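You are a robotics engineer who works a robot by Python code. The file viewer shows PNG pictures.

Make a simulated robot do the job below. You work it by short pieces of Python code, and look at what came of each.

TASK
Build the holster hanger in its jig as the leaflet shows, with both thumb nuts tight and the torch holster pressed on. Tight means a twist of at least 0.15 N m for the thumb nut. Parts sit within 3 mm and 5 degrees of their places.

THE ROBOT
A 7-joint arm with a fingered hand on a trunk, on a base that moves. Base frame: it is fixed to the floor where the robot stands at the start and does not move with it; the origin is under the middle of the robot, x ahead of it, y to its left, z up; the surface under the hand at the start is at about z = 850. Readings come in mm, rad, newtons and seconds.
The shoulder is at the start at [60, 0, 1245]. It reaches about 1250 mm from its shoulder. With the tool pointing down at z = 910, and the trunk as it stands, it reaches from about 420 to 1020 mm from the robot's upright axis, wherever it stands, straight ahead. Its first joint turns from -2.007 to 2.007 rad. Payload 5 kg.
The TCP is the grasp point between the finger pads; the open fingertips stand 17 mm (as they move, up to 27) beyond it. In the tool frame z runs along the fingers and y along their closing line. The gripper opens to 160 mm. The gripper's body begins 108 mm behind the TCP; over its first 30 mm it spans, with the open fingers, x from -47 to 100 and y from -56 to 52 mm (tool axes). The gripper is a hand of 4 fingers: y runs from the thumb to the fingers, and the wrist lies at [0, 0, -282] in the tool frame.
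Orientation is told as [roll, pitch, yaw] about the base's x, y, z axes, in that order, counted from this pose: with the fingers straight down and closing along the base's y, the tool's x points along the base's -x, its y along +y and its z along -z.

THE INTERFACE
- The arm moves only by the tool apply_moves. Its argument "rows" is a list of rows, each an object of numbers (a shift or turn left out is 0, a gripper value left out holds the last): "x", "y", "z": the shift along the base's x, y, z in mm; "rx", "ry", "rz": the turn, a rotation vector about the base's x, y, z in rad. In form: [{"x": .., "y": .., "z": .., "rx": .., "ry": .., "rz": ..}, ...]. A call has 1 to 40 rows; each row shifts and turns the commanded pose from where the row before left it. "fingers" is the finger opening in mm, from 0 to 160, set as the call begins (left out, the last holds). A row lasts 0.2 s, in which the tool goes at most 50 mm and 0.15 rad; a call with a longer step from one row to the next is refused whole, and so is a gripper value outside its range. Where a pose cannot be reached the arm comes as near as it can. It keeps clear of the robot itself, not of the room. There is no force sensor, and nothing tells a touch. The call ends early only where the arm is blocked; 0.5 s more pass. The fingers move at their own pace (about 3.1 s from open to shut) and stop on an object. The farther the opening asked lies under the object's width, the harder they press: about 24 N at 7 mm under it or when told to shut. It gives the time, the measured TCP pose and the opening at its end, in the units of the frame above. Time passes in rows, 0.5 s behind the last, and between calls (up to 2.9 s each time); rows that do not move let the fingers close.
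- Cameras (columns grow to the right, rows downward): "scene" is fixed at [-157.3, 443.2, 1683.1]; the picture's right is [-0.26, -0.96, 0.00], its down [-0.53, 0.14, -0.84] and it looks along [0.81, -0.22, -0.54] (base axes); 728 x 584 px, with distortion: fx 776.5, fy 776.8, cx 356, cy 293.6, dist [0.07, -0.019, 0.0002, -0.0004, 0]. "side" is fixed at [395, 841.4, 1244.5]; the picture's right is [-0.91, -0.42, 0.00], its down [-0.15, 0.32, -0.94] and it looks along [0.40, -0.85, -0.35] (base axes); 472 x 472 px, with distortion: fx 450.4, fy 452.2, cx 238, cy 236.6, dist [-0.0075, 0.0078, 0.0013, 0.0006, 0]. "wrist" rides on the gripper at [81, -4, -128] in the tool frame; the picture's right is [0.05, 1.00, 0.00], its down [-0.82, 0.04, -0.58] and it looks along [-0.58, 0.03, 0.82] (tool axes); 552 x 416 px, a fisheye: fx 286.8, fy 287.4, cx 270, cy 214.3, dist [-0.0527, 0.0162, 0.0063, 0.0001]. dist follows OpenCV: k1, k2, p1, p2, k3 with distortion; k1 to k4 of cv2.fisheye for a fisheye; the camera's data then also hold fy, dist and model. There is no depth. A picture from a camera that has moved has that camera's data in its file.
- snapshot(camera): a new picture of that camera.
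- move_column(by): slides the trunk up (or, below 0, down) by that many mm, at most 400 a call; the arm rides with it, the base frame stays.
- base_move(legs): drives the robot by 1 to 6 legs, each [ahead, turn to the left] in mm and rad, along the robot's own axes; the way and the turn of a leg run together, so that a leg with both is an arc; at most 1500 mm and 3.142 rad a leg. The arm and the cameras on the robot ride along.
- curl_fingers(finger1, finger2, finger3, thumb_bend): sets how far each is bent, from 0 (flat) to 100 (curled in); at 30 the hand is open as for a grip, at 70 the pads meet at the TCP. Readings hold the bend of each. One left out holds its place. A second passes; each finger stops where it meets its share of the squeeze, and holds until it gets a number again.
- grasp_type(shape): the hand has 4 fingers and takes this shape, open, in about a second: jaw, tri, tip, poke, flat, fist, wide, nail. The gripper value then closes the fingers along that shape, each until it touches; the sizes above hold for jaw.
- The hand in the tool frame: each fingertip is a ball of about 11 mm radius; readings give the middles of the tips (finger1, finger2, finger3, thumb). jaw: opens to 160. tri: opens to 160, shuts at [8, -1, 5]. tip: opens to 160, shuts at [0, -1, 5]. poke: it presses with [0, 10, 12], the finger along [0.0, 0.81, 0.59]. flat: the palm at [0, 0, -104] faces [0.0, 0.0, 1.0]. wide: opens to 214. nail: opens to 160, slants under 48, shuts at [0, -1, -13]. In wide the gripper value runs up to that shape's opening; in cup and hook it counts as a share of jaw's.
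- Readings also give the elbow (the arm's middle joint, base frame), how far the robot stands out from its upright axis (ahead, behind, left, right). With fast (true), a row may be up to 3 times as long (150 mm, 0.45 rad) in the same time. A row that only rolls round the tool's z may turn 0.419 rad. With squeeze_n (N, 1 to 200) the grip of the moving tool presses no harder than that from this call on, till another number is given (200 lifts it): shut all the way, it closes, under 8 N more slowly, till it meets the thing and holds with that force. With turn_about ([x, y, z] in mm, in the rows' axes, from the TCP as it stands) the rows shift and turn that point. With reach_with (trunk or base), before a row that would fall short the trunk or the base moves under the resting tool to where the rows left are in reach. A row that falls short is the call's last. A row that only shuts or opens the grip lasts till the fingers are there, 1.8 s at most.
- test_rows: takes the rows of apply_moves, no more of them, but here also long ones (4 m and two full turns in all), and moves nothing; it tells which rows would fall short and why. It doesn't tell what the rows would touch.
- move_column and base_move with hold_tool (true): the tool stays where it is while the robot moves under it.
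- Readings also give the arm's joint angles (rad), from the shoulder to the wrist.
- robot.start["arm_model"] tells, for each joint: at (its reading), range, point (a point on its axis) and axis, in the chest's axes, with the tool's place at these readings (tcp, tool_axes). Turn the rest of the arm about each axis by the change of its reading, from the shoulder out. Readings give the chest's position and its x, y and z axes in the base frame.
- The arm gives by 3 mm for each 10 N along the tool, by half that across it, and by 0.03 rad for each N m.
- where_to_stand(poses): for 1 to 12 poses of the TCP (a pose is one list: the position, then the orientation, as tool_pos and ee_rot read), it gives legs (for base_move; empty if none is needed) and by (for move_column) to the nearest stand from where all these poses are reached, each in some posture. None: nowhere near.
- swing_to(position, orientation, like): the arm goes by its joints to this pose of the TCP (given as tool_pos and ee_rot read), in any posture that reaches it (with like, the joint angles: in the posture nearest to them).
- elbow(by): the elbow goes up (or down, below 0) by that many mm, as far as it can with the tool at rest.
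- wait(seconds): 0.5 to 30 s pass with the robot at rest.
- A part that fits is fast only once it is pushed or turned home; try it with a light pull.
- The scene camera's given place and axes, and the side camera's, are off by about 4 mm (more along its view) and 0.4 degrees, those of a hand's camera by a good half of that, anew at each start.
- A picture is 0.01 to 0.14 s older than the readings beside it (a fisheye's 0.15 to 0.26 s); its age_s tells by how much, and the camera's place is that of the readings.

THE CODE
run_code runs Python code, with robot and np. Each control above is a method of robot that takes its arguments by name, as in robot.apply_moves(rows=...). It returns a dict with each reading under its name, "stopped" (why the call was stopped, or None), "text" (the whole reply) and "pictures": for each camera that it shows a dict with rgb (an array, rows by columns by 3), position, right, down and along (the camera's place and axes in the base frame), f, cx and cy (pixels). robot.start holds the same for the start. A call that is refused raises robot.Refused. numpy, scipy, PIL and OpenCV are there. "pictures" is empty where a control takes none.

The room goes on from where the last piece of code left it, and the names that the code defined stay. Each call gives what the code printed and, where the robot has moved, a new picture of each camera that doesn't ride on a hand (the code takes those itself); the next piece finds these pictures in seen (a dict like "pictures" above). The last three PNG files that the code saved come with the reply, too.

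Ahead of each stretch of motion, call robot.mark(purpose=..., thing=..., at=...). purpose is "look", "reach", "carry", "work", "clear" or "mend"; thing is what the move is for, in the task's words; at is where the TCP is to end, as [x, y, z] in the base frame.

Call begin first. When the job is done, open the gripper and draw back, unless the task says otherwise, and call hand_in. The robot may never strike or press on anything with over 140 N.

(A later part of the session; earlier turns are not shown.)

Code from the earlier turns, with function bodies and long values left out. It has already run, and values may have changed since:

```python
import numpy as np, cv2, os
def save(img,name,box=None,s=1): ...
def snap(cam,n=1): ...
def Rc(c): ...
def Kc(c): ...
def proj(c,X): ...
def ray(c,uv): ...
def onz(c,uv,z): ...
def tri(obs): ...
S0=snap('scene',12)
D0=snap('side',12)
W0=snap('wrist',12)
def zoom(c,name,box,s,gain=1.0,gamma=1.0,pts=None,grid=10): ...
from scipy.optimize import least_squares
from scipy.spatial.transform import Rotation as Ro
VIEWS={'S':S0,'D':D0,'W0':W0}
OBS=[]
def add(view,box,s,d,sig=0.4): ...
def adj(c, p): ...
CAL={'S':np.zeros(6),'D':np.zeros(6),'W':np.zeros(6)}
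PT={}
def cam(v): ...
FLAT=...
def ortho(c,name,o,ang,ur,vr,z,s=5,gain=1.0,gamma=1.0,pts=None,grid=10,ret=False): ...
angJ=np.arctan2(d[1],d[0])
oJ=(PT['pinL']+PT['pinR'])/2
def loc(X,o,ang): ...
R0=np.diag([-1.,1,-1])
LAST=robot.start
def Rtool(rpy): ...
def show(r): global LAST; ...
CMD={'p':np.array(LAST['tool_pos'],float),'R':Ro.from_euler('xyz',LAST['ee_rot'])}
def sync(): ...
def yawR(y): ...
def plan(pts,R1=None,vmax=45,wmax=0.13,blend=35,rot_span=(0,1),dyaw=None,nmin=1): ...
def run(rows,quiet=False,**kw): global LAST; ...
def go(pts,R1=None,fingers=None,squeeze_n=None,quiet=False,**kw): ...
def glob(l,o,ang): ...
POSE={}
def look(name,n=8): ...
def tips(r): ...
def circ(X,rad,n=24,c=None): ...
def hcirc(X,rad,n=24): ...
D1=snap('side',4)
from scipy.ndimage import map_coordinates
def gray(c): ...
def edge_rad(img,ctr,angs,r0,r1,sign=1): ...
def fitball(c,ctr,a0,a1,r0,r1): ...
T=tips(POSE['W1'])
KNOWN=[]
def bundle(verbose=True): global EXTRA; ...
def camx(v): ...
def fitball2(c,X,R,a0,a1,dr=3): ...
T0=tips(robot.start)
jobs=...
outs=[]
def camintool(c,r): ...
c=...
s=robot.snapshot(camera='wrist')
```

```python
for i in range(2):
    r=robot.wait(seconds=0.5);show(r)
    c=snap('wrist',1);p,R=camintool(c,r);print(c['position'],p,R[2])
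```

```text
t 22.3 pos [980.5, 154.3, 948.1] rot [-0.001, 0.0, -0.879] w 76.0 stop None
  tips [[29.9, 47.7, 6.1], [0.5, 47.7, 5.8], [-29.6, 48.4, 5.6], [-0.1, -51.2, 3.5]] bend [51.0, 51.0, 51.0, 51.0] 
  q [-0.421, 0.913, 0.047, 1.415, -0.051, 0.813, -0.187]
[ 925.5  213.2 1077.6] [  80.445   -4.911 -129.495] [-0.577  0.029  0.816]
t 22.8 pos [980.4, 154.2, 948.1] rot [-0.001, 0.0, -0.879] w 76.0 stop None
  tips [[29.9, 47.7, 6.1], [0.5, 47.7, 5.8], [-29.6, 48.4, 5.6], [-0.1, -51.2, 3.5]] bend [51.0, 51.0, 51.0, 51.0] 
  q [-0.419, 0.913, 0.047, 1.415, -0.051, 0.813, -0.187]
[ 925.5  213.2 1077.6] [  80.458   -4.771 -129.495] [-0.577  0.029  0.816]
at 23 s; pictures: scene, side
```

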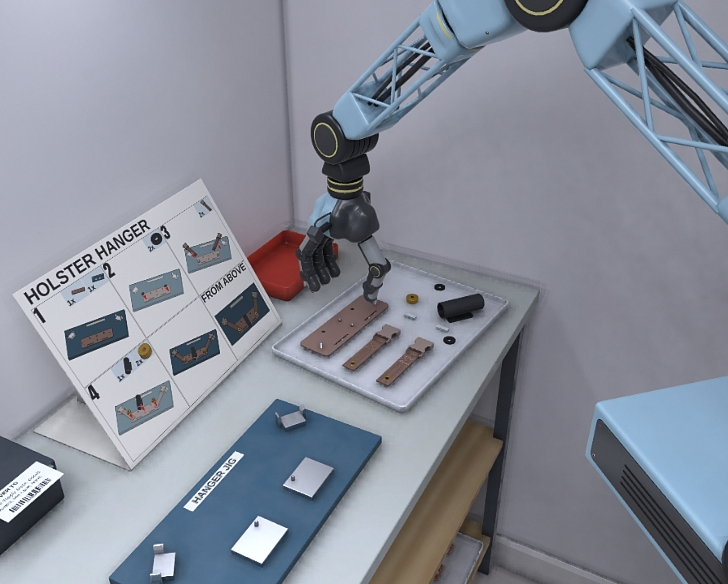

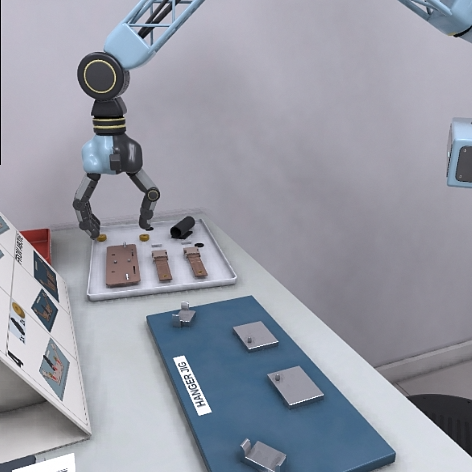

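```python
CT_p=np.array([81.1,-4.06,-128.3]); CT_R=Rc(W0)@np.array([[-1.0,0,-0.0001],[0,1,0],[0.0001,0,-1]]).T
u_,s_,v_=np.linalg.svd(CT_R);CT_R=u_@v_
def toolpose(c):
    R=Rc(c).T@CT_R; u_,s_,v_=np.linalg.svd(R);R=u_@v_
    return np.array(c['position'])-R@CT_p,R
def rpy(R): return Ro.from_matrix(R@R0).as_euler('xyz')
def tipsc(c,r):
    p,R=toolpose(c);return p+np.array(r['fingertips'])@R.T
old=VIEWS['W1']; c=look('W1',8)
oo=[i for i,o in enumerate(OBS) if o[0]=='W1']
p0=np.float32([OBS[i][2] for i in oo]).reshape(-1,1,2)
p1,st,er=cv2.calcOpticalFlowPyrLK(gray(old).astype(np.uint8),gray(c).astype(np.uint8),p0,None,winSize=(15,15),maxLevel=1)
print((p1-p0).reshape(-1,2).mean(0),(p1-p0).reshape(-1,2).std(0))
for i,p in zip(oo,p1.reshape(-1,2)): OBS[i]=(OBS[i][0],OBS[i][1],p.astype(float),OBS[i][3])
print(toolpose(c)[0],rpy(toolpose(c)[1]))
T=tipsc(c,LAST);T0=tipsc(W0,robot.start);D1=snap('side',4)
KNOWN=[]
for i,uv in enumerate([(360.5,151.0),(350.3,198.8),(340.7,238.8),(177.7,192.8)]): KNOWN.append(('W1',T[i],np.array(uv),0.8))
for i,uv in ((3,(117.7,190.3)),(0,(426.7,160.1)),(1,(412.7,203.3))): KNOWN.append(('W0',T0[i],np.array(uv),1.2))
p,ctr,e,pts=fitball2(cam(D1),T[3],12.5,95,200);print(ctr)
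KNOWN+=[('D',T[3],ctr,0.4),('D',T0[3],np.array([277.9,144.6]),0.4),('S',T0[3],np.array([540.9,269.0]),0.5),('S',T0[0],np.array([431.3,298.8]),0.7),('D',T0[0],np.array([258.2,162.5]),0.8)]
rr=bundle();print(rr['known'])
for k in ['hL','hR','stL','stR','e1','e2','w1','w2','n1','n2','pinL','pinR','pLA','jB']: print(k,PT[k].round(1))
```

```text
[-1.938  0.149] [0.843 0.686]
[980.286 153.264 949.301] [-0.001 -0.    -0.879]
[144.499 222.703]
S [-0.61  -0.106 -1.271] [ 0.254 -0.031  0.047]
D [-2.064 -1.555  3.177] [-0.074  0.347  0.159]
W [ 0.953 -0.565 -2.415] [-0.138  0.091 -0.354]
S rms 0.15 {} None
D rms 0.17 {} None
W0 rms 0.18 {} [-0.038  0.134 -0.013 -0.001  0.    -0.001]
W1 rms 0.09 {} [-0.087 -0.076 -0.112 -0.    -0.     0.   ]
known rms 0.69 {2: [1.0, -0.0], 5: [-1.4, -0.1], 6: [-1.8, -1.8]} None
{0: array([0.341, 0.457]), 1: array([ 0.401, -0.38 ]), 2: array([ 0.958, -0.02 ]), 3: array([-0.125,  0.366]), 4: array([ 0.407, -0.026]), 5: array([-1.413, -0.125]), 6: array([-1.776, -1.811]), 7: array([-0.103, -0.588]), 8: array([ 0.055, -0.02 ]), 9: array([-0.334,  0.22 ]), 10: array([ 0.232, -0.065]), 11: array([ 0.504, -0.424])}
hL [966.5 201.  863.6]
hR [1023.5  131.4  863.6]
stL [921.5 215.  867.9]
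stR [1028.7   84.3  869. ]
e1 [862.3 173.5 863.2]
e2 [808.4 129.  863.2]
w1 [891.7 -14.6 855.3]
w2 [1064.5  -60.6  855.3]
n1 [1029.5    9.6  866.3]
n2 [1122.4   53.5  866.3]
pinL [551.2 387.3 875.7]
pinR [616.8 325.5 875.9]
pLA [567.4 382.9 872.8]
jB [675.4 178.6 865.3]
at 23 s; pictures: none, as the robot has not moved
```

```python
Z=dict(x=0.,y=0.,z=0.)
def tiltR(yaw,th):  # thumb side down by th
    return Ro.from_euler('z',yaw)*Ro.from_euler('x',th)
def go(pts,R1=None,fingers=None,squeeze_n=None,quiet=False,settle=2,**kw):
    k={}
    if fingers is not None:k['fingers']=fingers
    if squeeze_n is not None:k['squeeze_n']=squeeze_n
    rows=plan(pts,R1,**kw);rows=rows+[dict(Z)]*min(settle,40-len(rows))
    return run(rows,quiet=quiet,**k)
def look(name,n=8):
    c=snap('wrist',n);c.pop('all');VIEWS[name]=c;POSE[name]=LAST
    p,R=toolpose(c);print(name,'tool by cam',p.round(2),rpy(R).round(4),'minus cmd',(p-CMD['p']).round(2),'minus read',(p-LAST['tool_pos']).round(2));return c
d=PT['stR']-PT['stL'];d2=PT['hR']-PT['hL']; angP=np.arctan2((d+d2)[1],(d+d2)[0]); oP=(PT['hL']+PT['hR'])/2
print(angP,oP)
off=toolpose(VIEWS['W1'])[0]-CMD['p']
tgt=glob([0,-17.8,896],oP,angP)-off
r=go([tgt],tiltR(angP-0.003,0.035),vmax=25)
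c=look('W2');cc=cam('W2')
zoom(c,'a.png',(0,0,552,416),2.8,grid=20,pts=proj(cc,np.array([PT[k] for k in ['hL','hR','sn1','sn2','stL','stR','e1','e2','w1','w2','n1','n2']])))
```

```text
-0.8842322395131439 [995.018 166.233 863.565]
t 24.0 pos [981.5, 155.7, 896.6] rot [0.033, 0.0, -0.891] w 76.0 stop None
  tips [[29.9, 47.7, 6.1], [0.5, 47.7, 5.8], [-29.6, 48.4, 5.6], [-0.1, -51.2, 3.5]] bend [51.0, 51.0, 51.0, 51.0] 
  q [-0.417, 0.974, 0.049, 1.429, -0.049, 0.707, -0.18]
  cmd [982.4 155.3 896.7] [ 0.035  0.    -0.887] err [-0.9  0.4 -0.1]
W2 tool by cam [980.58 154.8  896.66] [ 0.032  0.002 -0.888] minus cmd [-1.84 -0.52 -0.04] minus read [-0.92 -0.9   0.06]
at 24 s; pictures: scene, side, a.png
```

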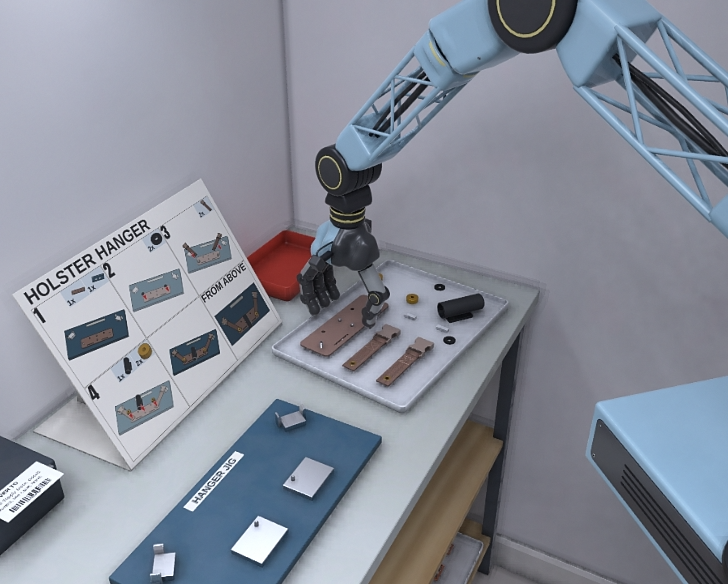

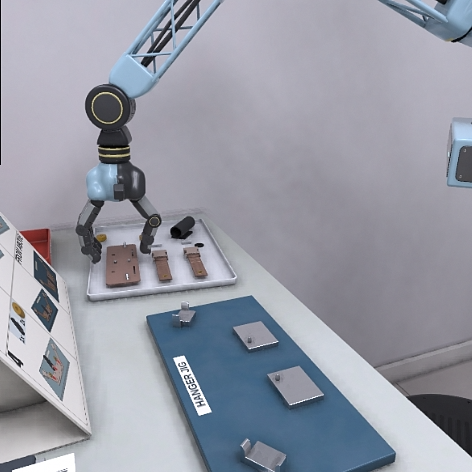

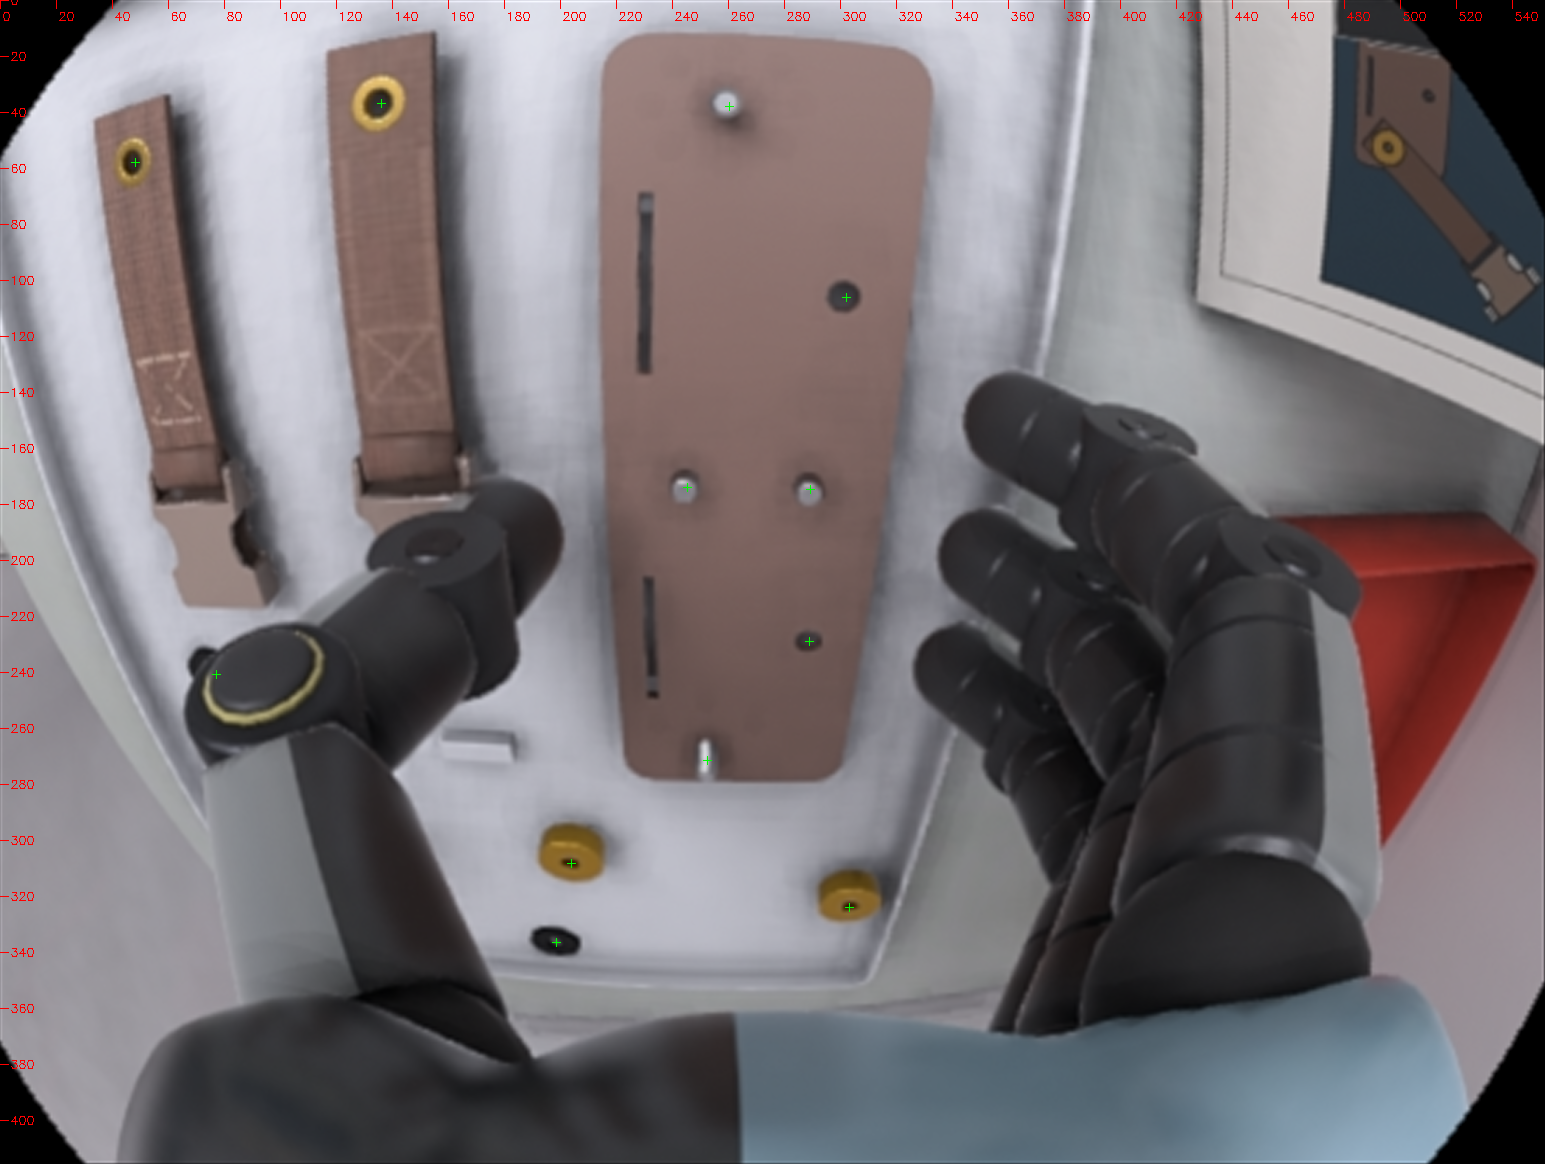

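```python
def blob(c,uv,r,dark=True,ch=None):
    g=gray(c) if ch is None else c['rgb']@np.array(ch)
    uv=np.array(uv,float)
    for it in range(4):
        s=0.25;a=np.arange(-r,r+s,s);U,V=np.meshgrid(uv[0]+a,uv[1]+a);m=(U-uv[0])**2+(V-uv[1])**2<=r*r
        p=map_coordinates(g,[V,U],order=1);p=p if dark else -p
        lo=np.percentile(p[m],5);hi=np.median(p[m&((U-uv[0])**2+(V-uv[1])**2>(r-1)**2)])
        w=np.clip(((lo+hi)/2-p)/(0.3*(hi-lo))+.5,0,1)*m
        uv=np.array([(w*U).sum(),(w*V).sum()])/w.sum()
    return uv
def setobs(v,k,uv,sig=0.4):
    global OBS
    OBS=[o for o in OBS if not(o[0]==v and o[1]==k)];OBS.append((v,k,np.array(uv,float),sig))
for v in ('W1','W2'):
    cc=cam(v)
    for k,rad,ch in (('hL',5,None),('hR',5,None),('e1',5,(0.5,0.5,0)),('e2',5,(.5,.5,0))):
        p=proj(cc,PT[k])[0];rp=287*rad/np.linalg.norm(PT[k]-cc['position']);q=blob(cc,p,rp,ch=ch);print(v,k,(q-p).round(2));setobs(v,k,q,0.3)
add('W2',(0,0),2.8,dict(stR=(706,760),n1=(570,863),n2=(850,907),w2=(555,941),s1a=(436,31),s1b=(327,52),s2a=(169,94),s2b=(93,120)),0.5)
KNOWN=[k for k in KNOWN if k[0]!='W1']
for v in ('W1','W2'):
    cc=cam(v);Tt=tipsc(VIEWS[v],POSE[v])
    for i,(a0,a1) in enumerate([(125,285),(125,285),(125,285),(-110,35)]):
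        p=proj(cc,Tt[i])[0];x,e,pts=fitball(cc,p,a0,a1,13,25)
        print(v,i,x[:2].round(1),(x[:2]-p).round(1),(np.sin(x[2])*np.linalg.norm(Tt[i]-cc['position'])).round(2));KNOWN.append((v,Tt[i],x[:2],1.0))
rr=bundle();print(rr['known'])
for k in ['hL','hR','stL','stR','e1','e2','w1','w2','n1','n2','pinL','pinR','pLA','jB']: print(k,PT[k].round(1))
```

```text
W1 hL [0.1  0.16]
W1 hR [ 0.13 -0.01]
W1 e1 [0.15 0.24]
W1 e2 [-0.16  0.21]
W2 hL [-0.74 -0.09]
W2 hR [-0.53  0.14]
W2 e1 [-1.06 -0.01]
W2 e2 [-1.06  0.  ]
W1 0 [362.4 151. ] [ 1.6 -0.5] 9.96
W1 1 [352.1 198.8] [1.4 0.4] 10.07
W1 2 [342.2 238.8] [0.6 0. ] 10.29
W1 3 [178.9 192.9] [ 1.3 -0.3] 12.65
W2 0 [362. 151.] [ 1.1 -0.5] 9.79
W2 1 [351.8 198.9] [1.1 0.5] 9.95
W2 2 [342.1 238.9] [0.5 0.1] 10.28
W2 3 [179.4 192.7] [ 1.9 -0.5] 12.47
S [-0.469 -0.297  0.298] [ 0.243 -0.014  0.018]
D [-1.79  -1.748  4.539] [-0.067  0.349  0.127]
W [ 0.238 -0.611 -2.142] [-0.15   0.108 -0.343]
S rms 0.15 {} None
D rms 0.18 {} None
W0 rms 0.18 {} [ 0.034  0.081 -0.005 -0.     0.001 -0.001]
W1 rms 0.1 {} [-0.135 -0.041 -0.205 -0.    -0.001 -0.   ]
W2 rms 0.2 {} [ 0.201 -0.017  0.124 -0.     0.     0.   ]
known rms 0.53 {0: [1.0, -0.0], 2: [-0.7, -1.8], 15: [-0.9, 0.5]} None
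{0: array([ 1.049, -0.036]), 1: array([-0.299, -0.108]), 2: array([-0.723, -1.809]), 3: array([-0.38 , -0.506]), 4: array([0.02 , 0.028]), 5: array([-0.413,  0.258]), 6: array([ 0.001, -0.035]), 7: array([ 0.413, -0.366]), 8: array([-0.27 ,  0.479]), 9: array([-0.187, -0.391]), 10: array([ 0.53 , -0.004]), 11: array([-0.414,  0.299]), 12: array([0.172, 0.437]), 13: array([ 0.118, -0.486]), 14: array([ 0.623, -0.079]), 15: array([-0.924,  0.495])}
hL [965.9 200.4 863.8]
hR [1022.9  130.9  863.8]
stL [921.1 214.4 868.1]
stR [1028.1   83.9  869.2]
e1 [862.  172.9 863.5]
e2 [808.  128.4 863.6]
w1 [891.3 -14.9 855.5]
w2 [1063.7  -60.7  855.5]
n1 [1029.     9.3  866.4]
n2 [1122.    53.1  866.4]
pinL [551.2 386.4 876. ]
pinR [616.8 324.7 876.2]
pLA [567.4 382.1 873.1]
jB [675.4 178.  865.5]
at 24 s; pictures: none, as the robot has not moved
```

```python
d=PT['stR']-PT['stL'];d2=PT['hR']-PT['hL']; angP=np.arctan2((d+d2)[1],(d+d2)[0]); oP=(PT['hL']+PT['hR'])/2
off=toolpose(VIEWS['W2'])[0]-CMD['p']; off[2]=-0.2
tgt=glob([0,-17.6,872.7],oP,angP)-off
r=go([tgt],tiltR(angP,0.036),vmax=10,settle=1)
r=run([dict(Z)]*5,fingers=50,squeeze_n=16)
c=look('W3');cc=cam('W3')
zoom(c,'a.png',(0,0,552,416),2.8,grid=20,pts=proj(cc,np.array([PT[k] for k in ['hL','hR','sn1','sn2','stL','stR','e1','e2','w1','w2','n1','n2']])))
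zoom(snap('side',3),'b.png',(70,210,180,300),12,gamma=0.7)
```

```text
t 25.2 pos [981.9, 154.8, 872.8] rot [0.031, 0.0, -0.891] w 76.0 stop None
  tips [[29.9, 47.7, 6.1], [0.5, 47.7, 5.8], [-29.6, 48.4, 5.6], [-0.1, -51.2, 3.5]] bend [51.0, 51.0, 51.0, 51.0] 
  q [-0.419, 1.009, 0.047, 1.419, -0.051, 0.684, -0.178]
  cmd [982.6 155.  872.9] [ 0.036  0.    -0.884] err [-0.7 -0.2 -0.1]
t 27.0 pos [982.0, 154.9, 872.9] rot [0.033, 0.0, -0.891] w 57.7 stop None
  tips [[29.6, 37.7, 5.6], [-0.5, 38.1, 6.0], [-29.7, 38.8, 5.5], [0.4, -42.0, 3.6]] bend [56.0, 56.0, 56.0, 55.0] 
  q [-0.419, 1.009, 0.047, 1.421, -0.051, 0.681, -0.18]
  cmd [982.6 155.  872.9] [ 0.036  0.    -0.884] err [-0.6 -0.1 -0. ]
W3 tool by cam [981.32 154.26 875.24] [ 0.033 -0.    -0.888] minus cmd [-1.32 -0.77  2.34] minus read [-0.68 -0.64  2.34]
at 27 s; pictures: scene, side, a.png, b.png
```

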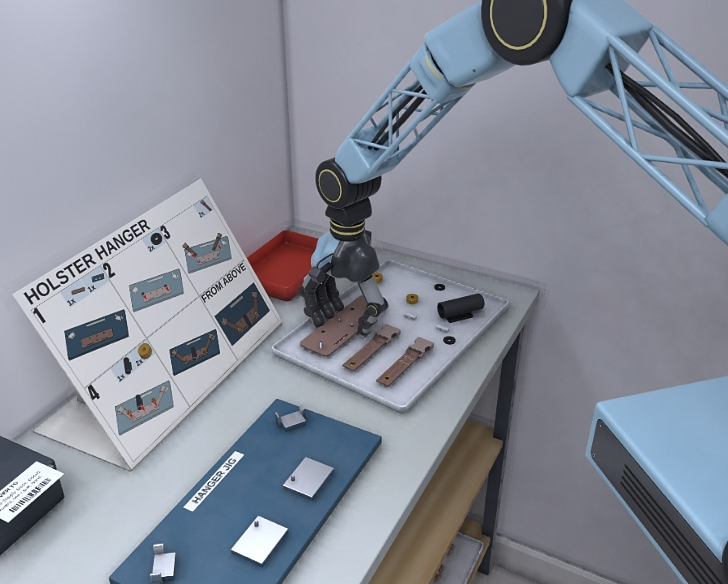

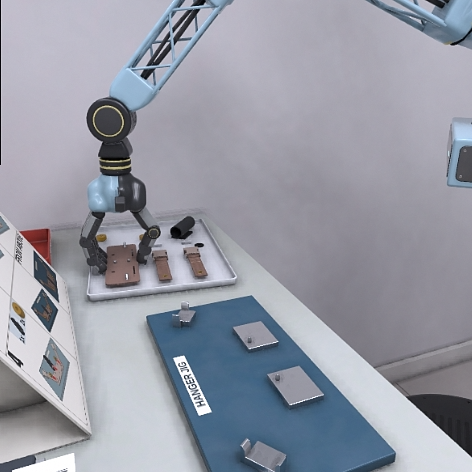

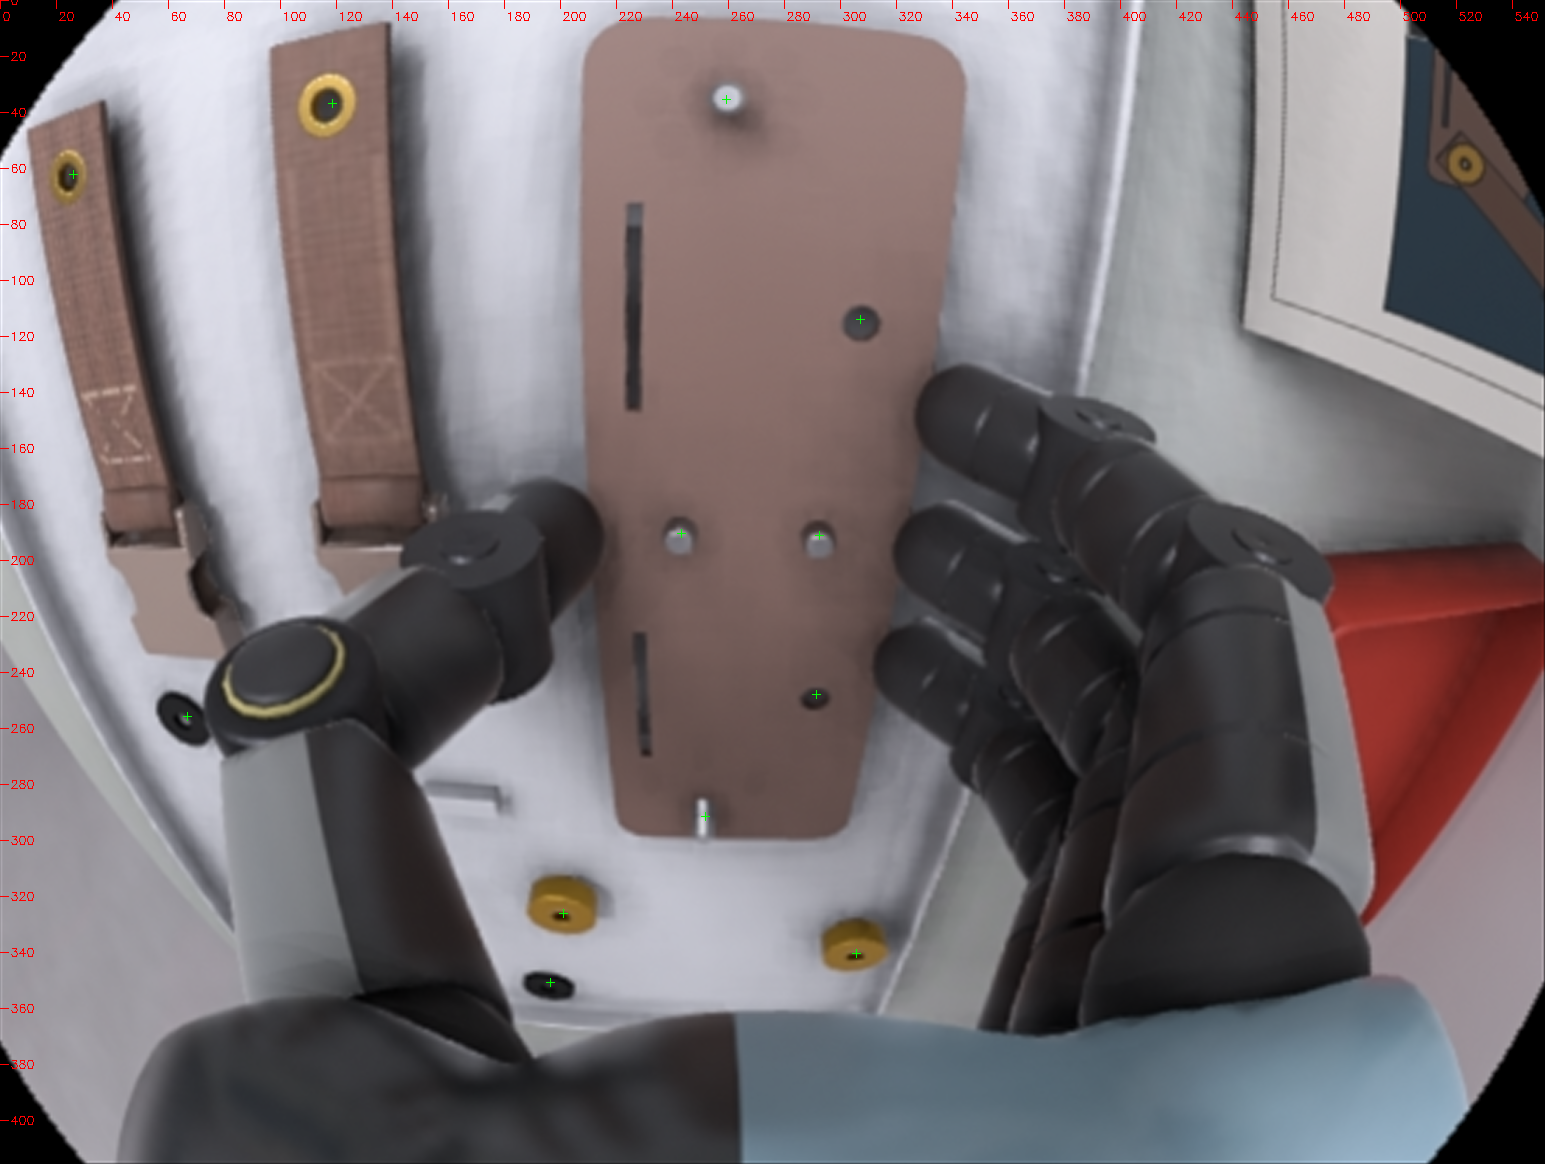

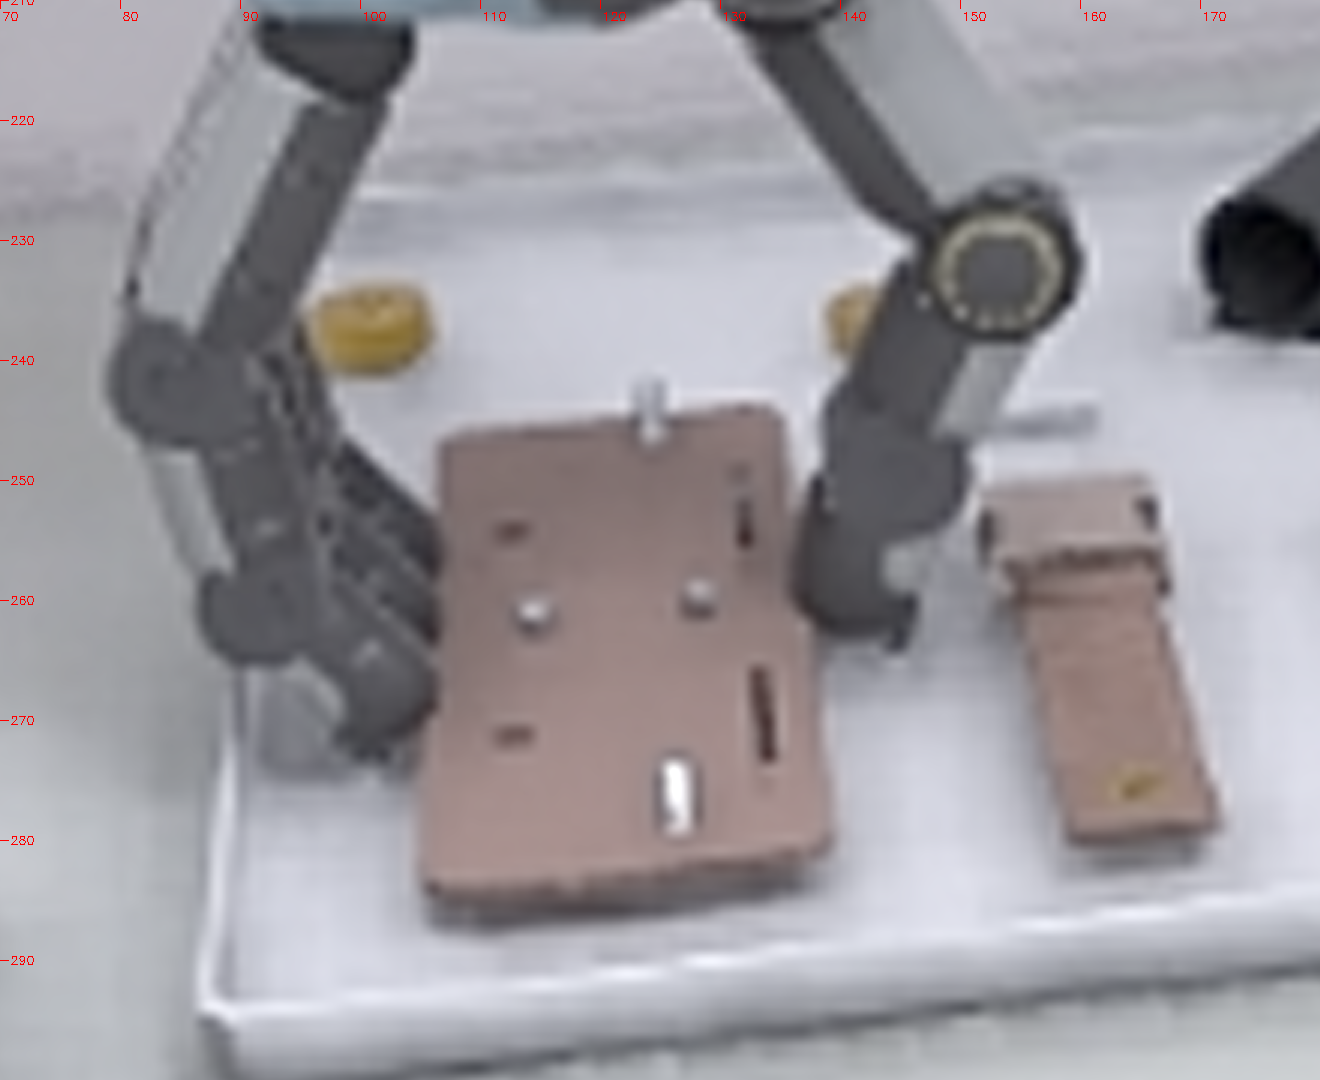

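```python
def pnp(c,Xs,uvs,sp=2.0,sr=0.004,sg=0.35):
    Xs=np.array(Xs);uvs=np.array(uvs)
    f=lambda p:np.r_[((proj(adj(c,p),Xs)-uvs)/sg).ravel(),p[:3]/sp,p[3:]/sr]
    s=least_squares(f,np.zeros(6),loss='soft_l1',f_scale=2);c2=adj(c,s.x)
    print('pnp shift',(c2['position']-c['position']).round(2),'rot',(s.x[3:]@Rc(c)).round(4),'rms',np.sqrt(np.mean((proj(c2,Xs)-uvs)**2)).round(2))
    return c2
cc=cam('W3');o={}
for k,rad,ch in (('hL',5,None),('hR',5,None),('e1',5,(0.5,0.5,0)),('e2',5,(.5,.5,0))):
    p=proj(cc,PT[k])[0];rp=287*rad/np.linalg.norm(PT[k]-cc['position']);o[k]=blob(cc,p,rp,ch=ch);print(k,(o[k]-p).round(2))
for k,uv in dict(n1=(561,916),n2=(855,957),w2=(549,985),w1=(185,718),s1a=(389,22),s1b=(270,47),s2a=(104,99),s2b=(27,130)).items(): o[k]=np.array(uv)/2.8
ks=[k for k in o if k[0]!='h']
c3=pnp(cc,[PT[k] for k in ks],[o[k] for k in ks],sp=3)
for k in('hL','hR'): print(k,onz(c3,o[k],863.8)[0]-PT[k])
```

```text
hL [0.65 1.4 ]
hR [-0.2   1.78]
e1 [-2.01  0.76]
e2 [-1.94  1.  ]
pnp shift [ 0.39  0.74 -1.56] rot [-0.002  0.    -0.001] rms 0.19
hL [ 0.618  0.284 -0.013]
hR [ 0.301  0.01  -0.033]
at 27 s; pictures: none, as the robot has not moved
```

```python
def fuse(c,r,wc=0.4):
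    p,R=toolpose(c);pr=np.array(r['tool_pos']);Rr=Rtool(r['ee_rot'])
    p2=wc*p+(1-wc)*pr; R2=(Ro.from_rotvec(0.4*Ro.from_matrix(Rr@R.T).as_rotvec())*Ro.from_matrix(R)).as_matrix()
    c2=dict(c);c2['raw']=(c['position'],Rc(c));c2['position']=p2+R2@CT_p
    c2['right'],c2['down'],c2['along']=CT_R@R2.T;return c2
def look(name,n=8):
    c=snap('wrist',n);c.pop('all');p,R=toolpose(c);c=fuse(c,LAST);VIEWS[name]=c;POSE[name]=LAST;c['cmd']=(CMD['p'].copy(),CMD['R'])
    p2,R2=toolpose(c)
    print(name,'tool',p2.round(2),rpy(R2).round(4),'minus cmd',(p2-CMD['p']).round(2),'cam minus read',(p-LAST['tool_pos']).round(2),(rpy(R)-LAST['ee_rot']).round(4));return c
robot.mark(purpose='carry',thing='hanger plate',at=glob([0,-18,885],oJ,angJ).tolist())
r=go([CMD['p']+[0,0,35]],vmax=12)
c=look('W4')
zoom(c,'a.png',(0,0,552,416),2,grid=20)
zoom(snap('side',3),'b.png',(70,200,180,300),10,gamma=0.7)
```

```text
t 28.3 pos [981.6, 154.2, 908.4] rot [0.033, -0.001, -0.88] w 49.5 stop None
  tips [[29.8, 34.4, 6.0], [0.6, 34.9, 5.5], [-29.9, 35.5, 5.7], [-0.2, -37.4, 4.0]] bend [58.0, 58.0, 58.0, 58.0] 
  q [-0.414, 0.958, 0.052, 1.436, -0.052, 0.714, -0.187]
  cmd [982.6 155.  907.9] [ 0.036  0.    -0.884] err [-1.  -0.8  0.5]
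W4 tool [981.03 154.78 908.11] [ 0.035 -0.001 -0.879] minus cmd [-1.61 -0.25  0.21] cam minus read [-1.43  1.45 -0.73] [0.003 0.001 0.002]
at 28 s; pictures: scene, side, a.png, b.png
```

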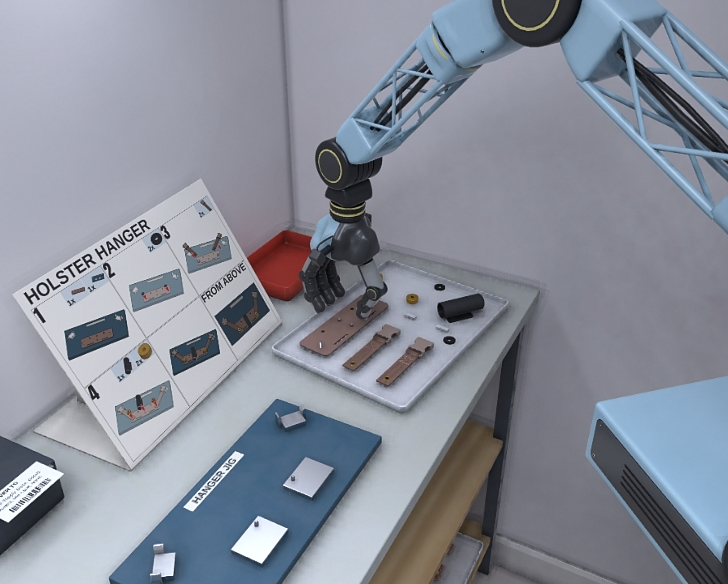

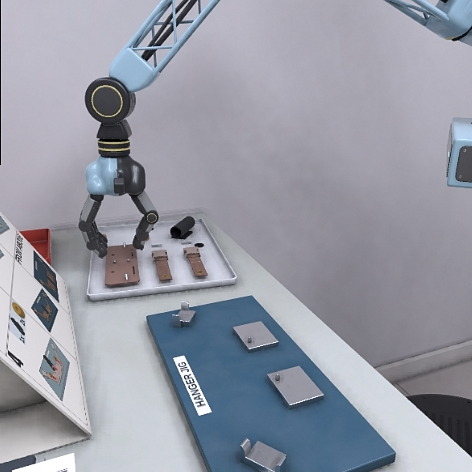

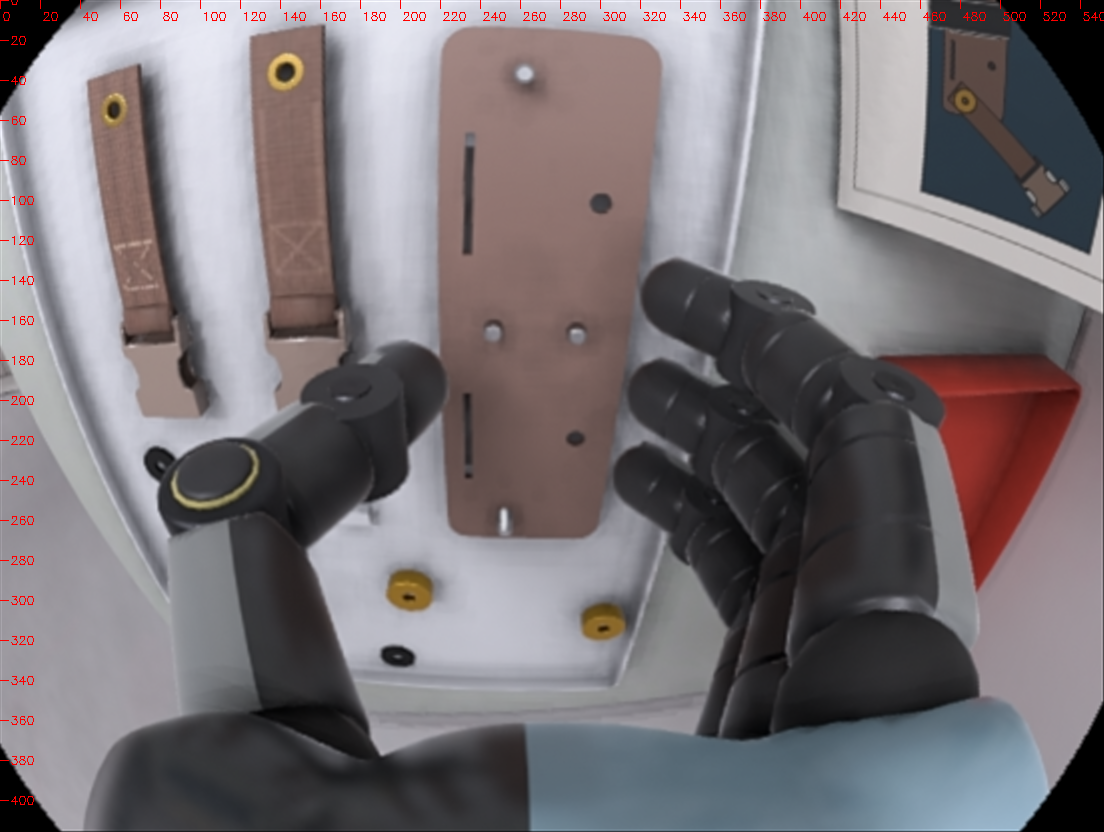

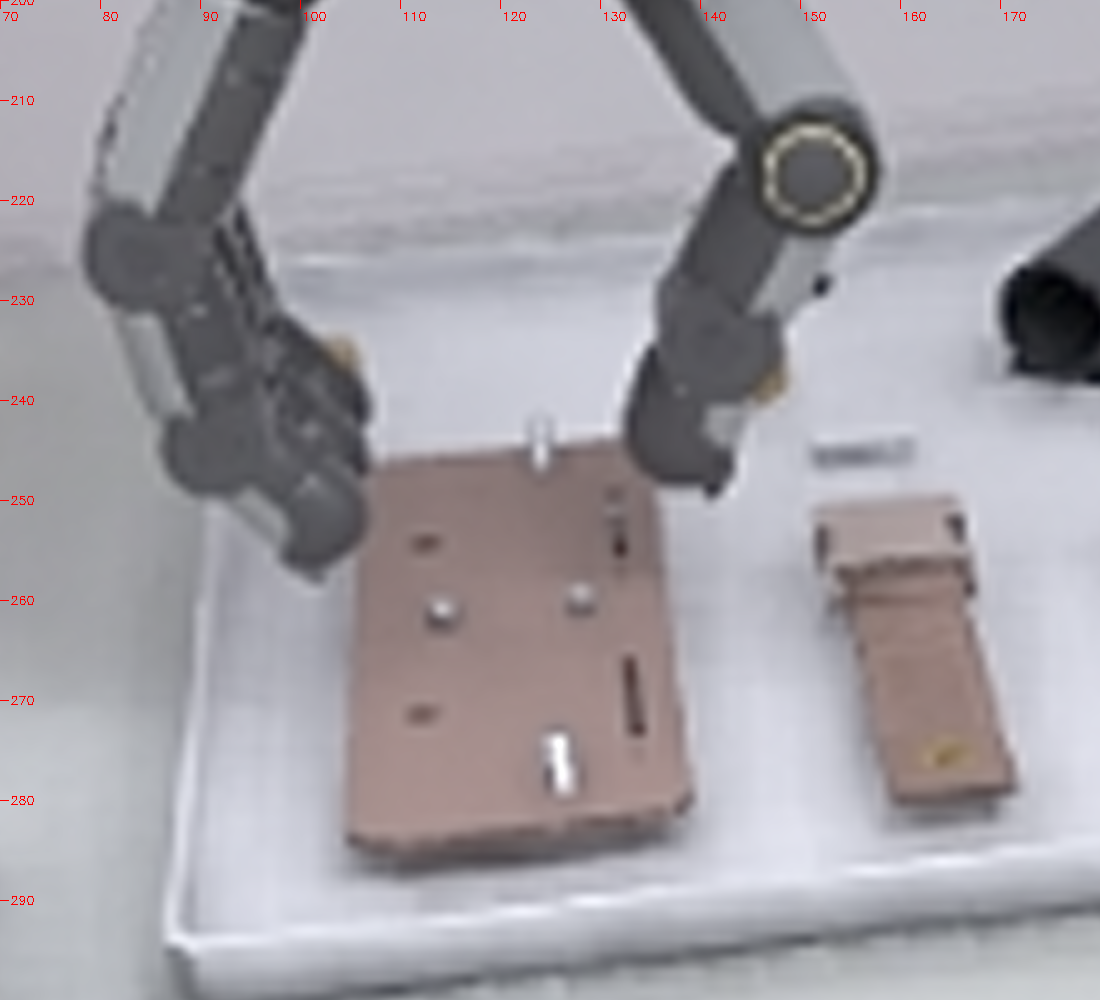

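```python
D4=snap('side',6);S4=snap('scene',6)
p,R=toolpose(VIEWS['W4'])
def onplane(c,uv,p0,n):
    v=ray(c,uv)[0];return c['position']+v*((p0-c['position'])@n/(v@n))
cD=cam(D4)
for nm,uv,x in (('f1 nail',(101.5,258.2),30),('f1 nail',(101.5,258.2),35),('th nail',(141.2,249.6),0),('th nail',(141.2,249.6),5)):
    X=onplane(cD,uv,p+R[:,0]*x,R[:,0]);print(nm,((X-p)@R).round(1))
T=tipsc(VIEWS['W4'],POSE['W4'])
zoom(cD,'a.png',(80,225,160,265),20,gamma=0.6,pts=np.vstack([proj(cD,circ(T[0],10.1,n=16,c=cD)),proj(cD,circ(T[3],12.5,n=16,c=cD))]))
cS=cam(S4)
zoom(cS,'b.png',(295,250,400,330),15,gamma=0.5,pts=np.vstack([proj(cS,circ(T[0],10.1,n=12,c=cS)),proj(cS,circ(T[3],12.5,n=12,c=cS))]))
cc=camx('W2')
n1=PT['n1'];n2=PT['n2']
zoom(cc,'c.png',(170,280,330,355),10,gamma=0.8,pts=proj(cc,np.vstack([hcirc(n1,12,16),hcirc([n1[0],n1[1],854.2],12,16),hcirc(n2,12,16),hcirc([n2[0],n2[1],854.2],12,16)])))
```

```text
f1 nail [30.  36.6 21. ]
f1 nail [35.  36.4 18.9]
th nail [  0.  -43.1  20.1]
th nail [  5.  -42.8  18.1]
at 28 s; pictures: a.png, b.png, c.png
```

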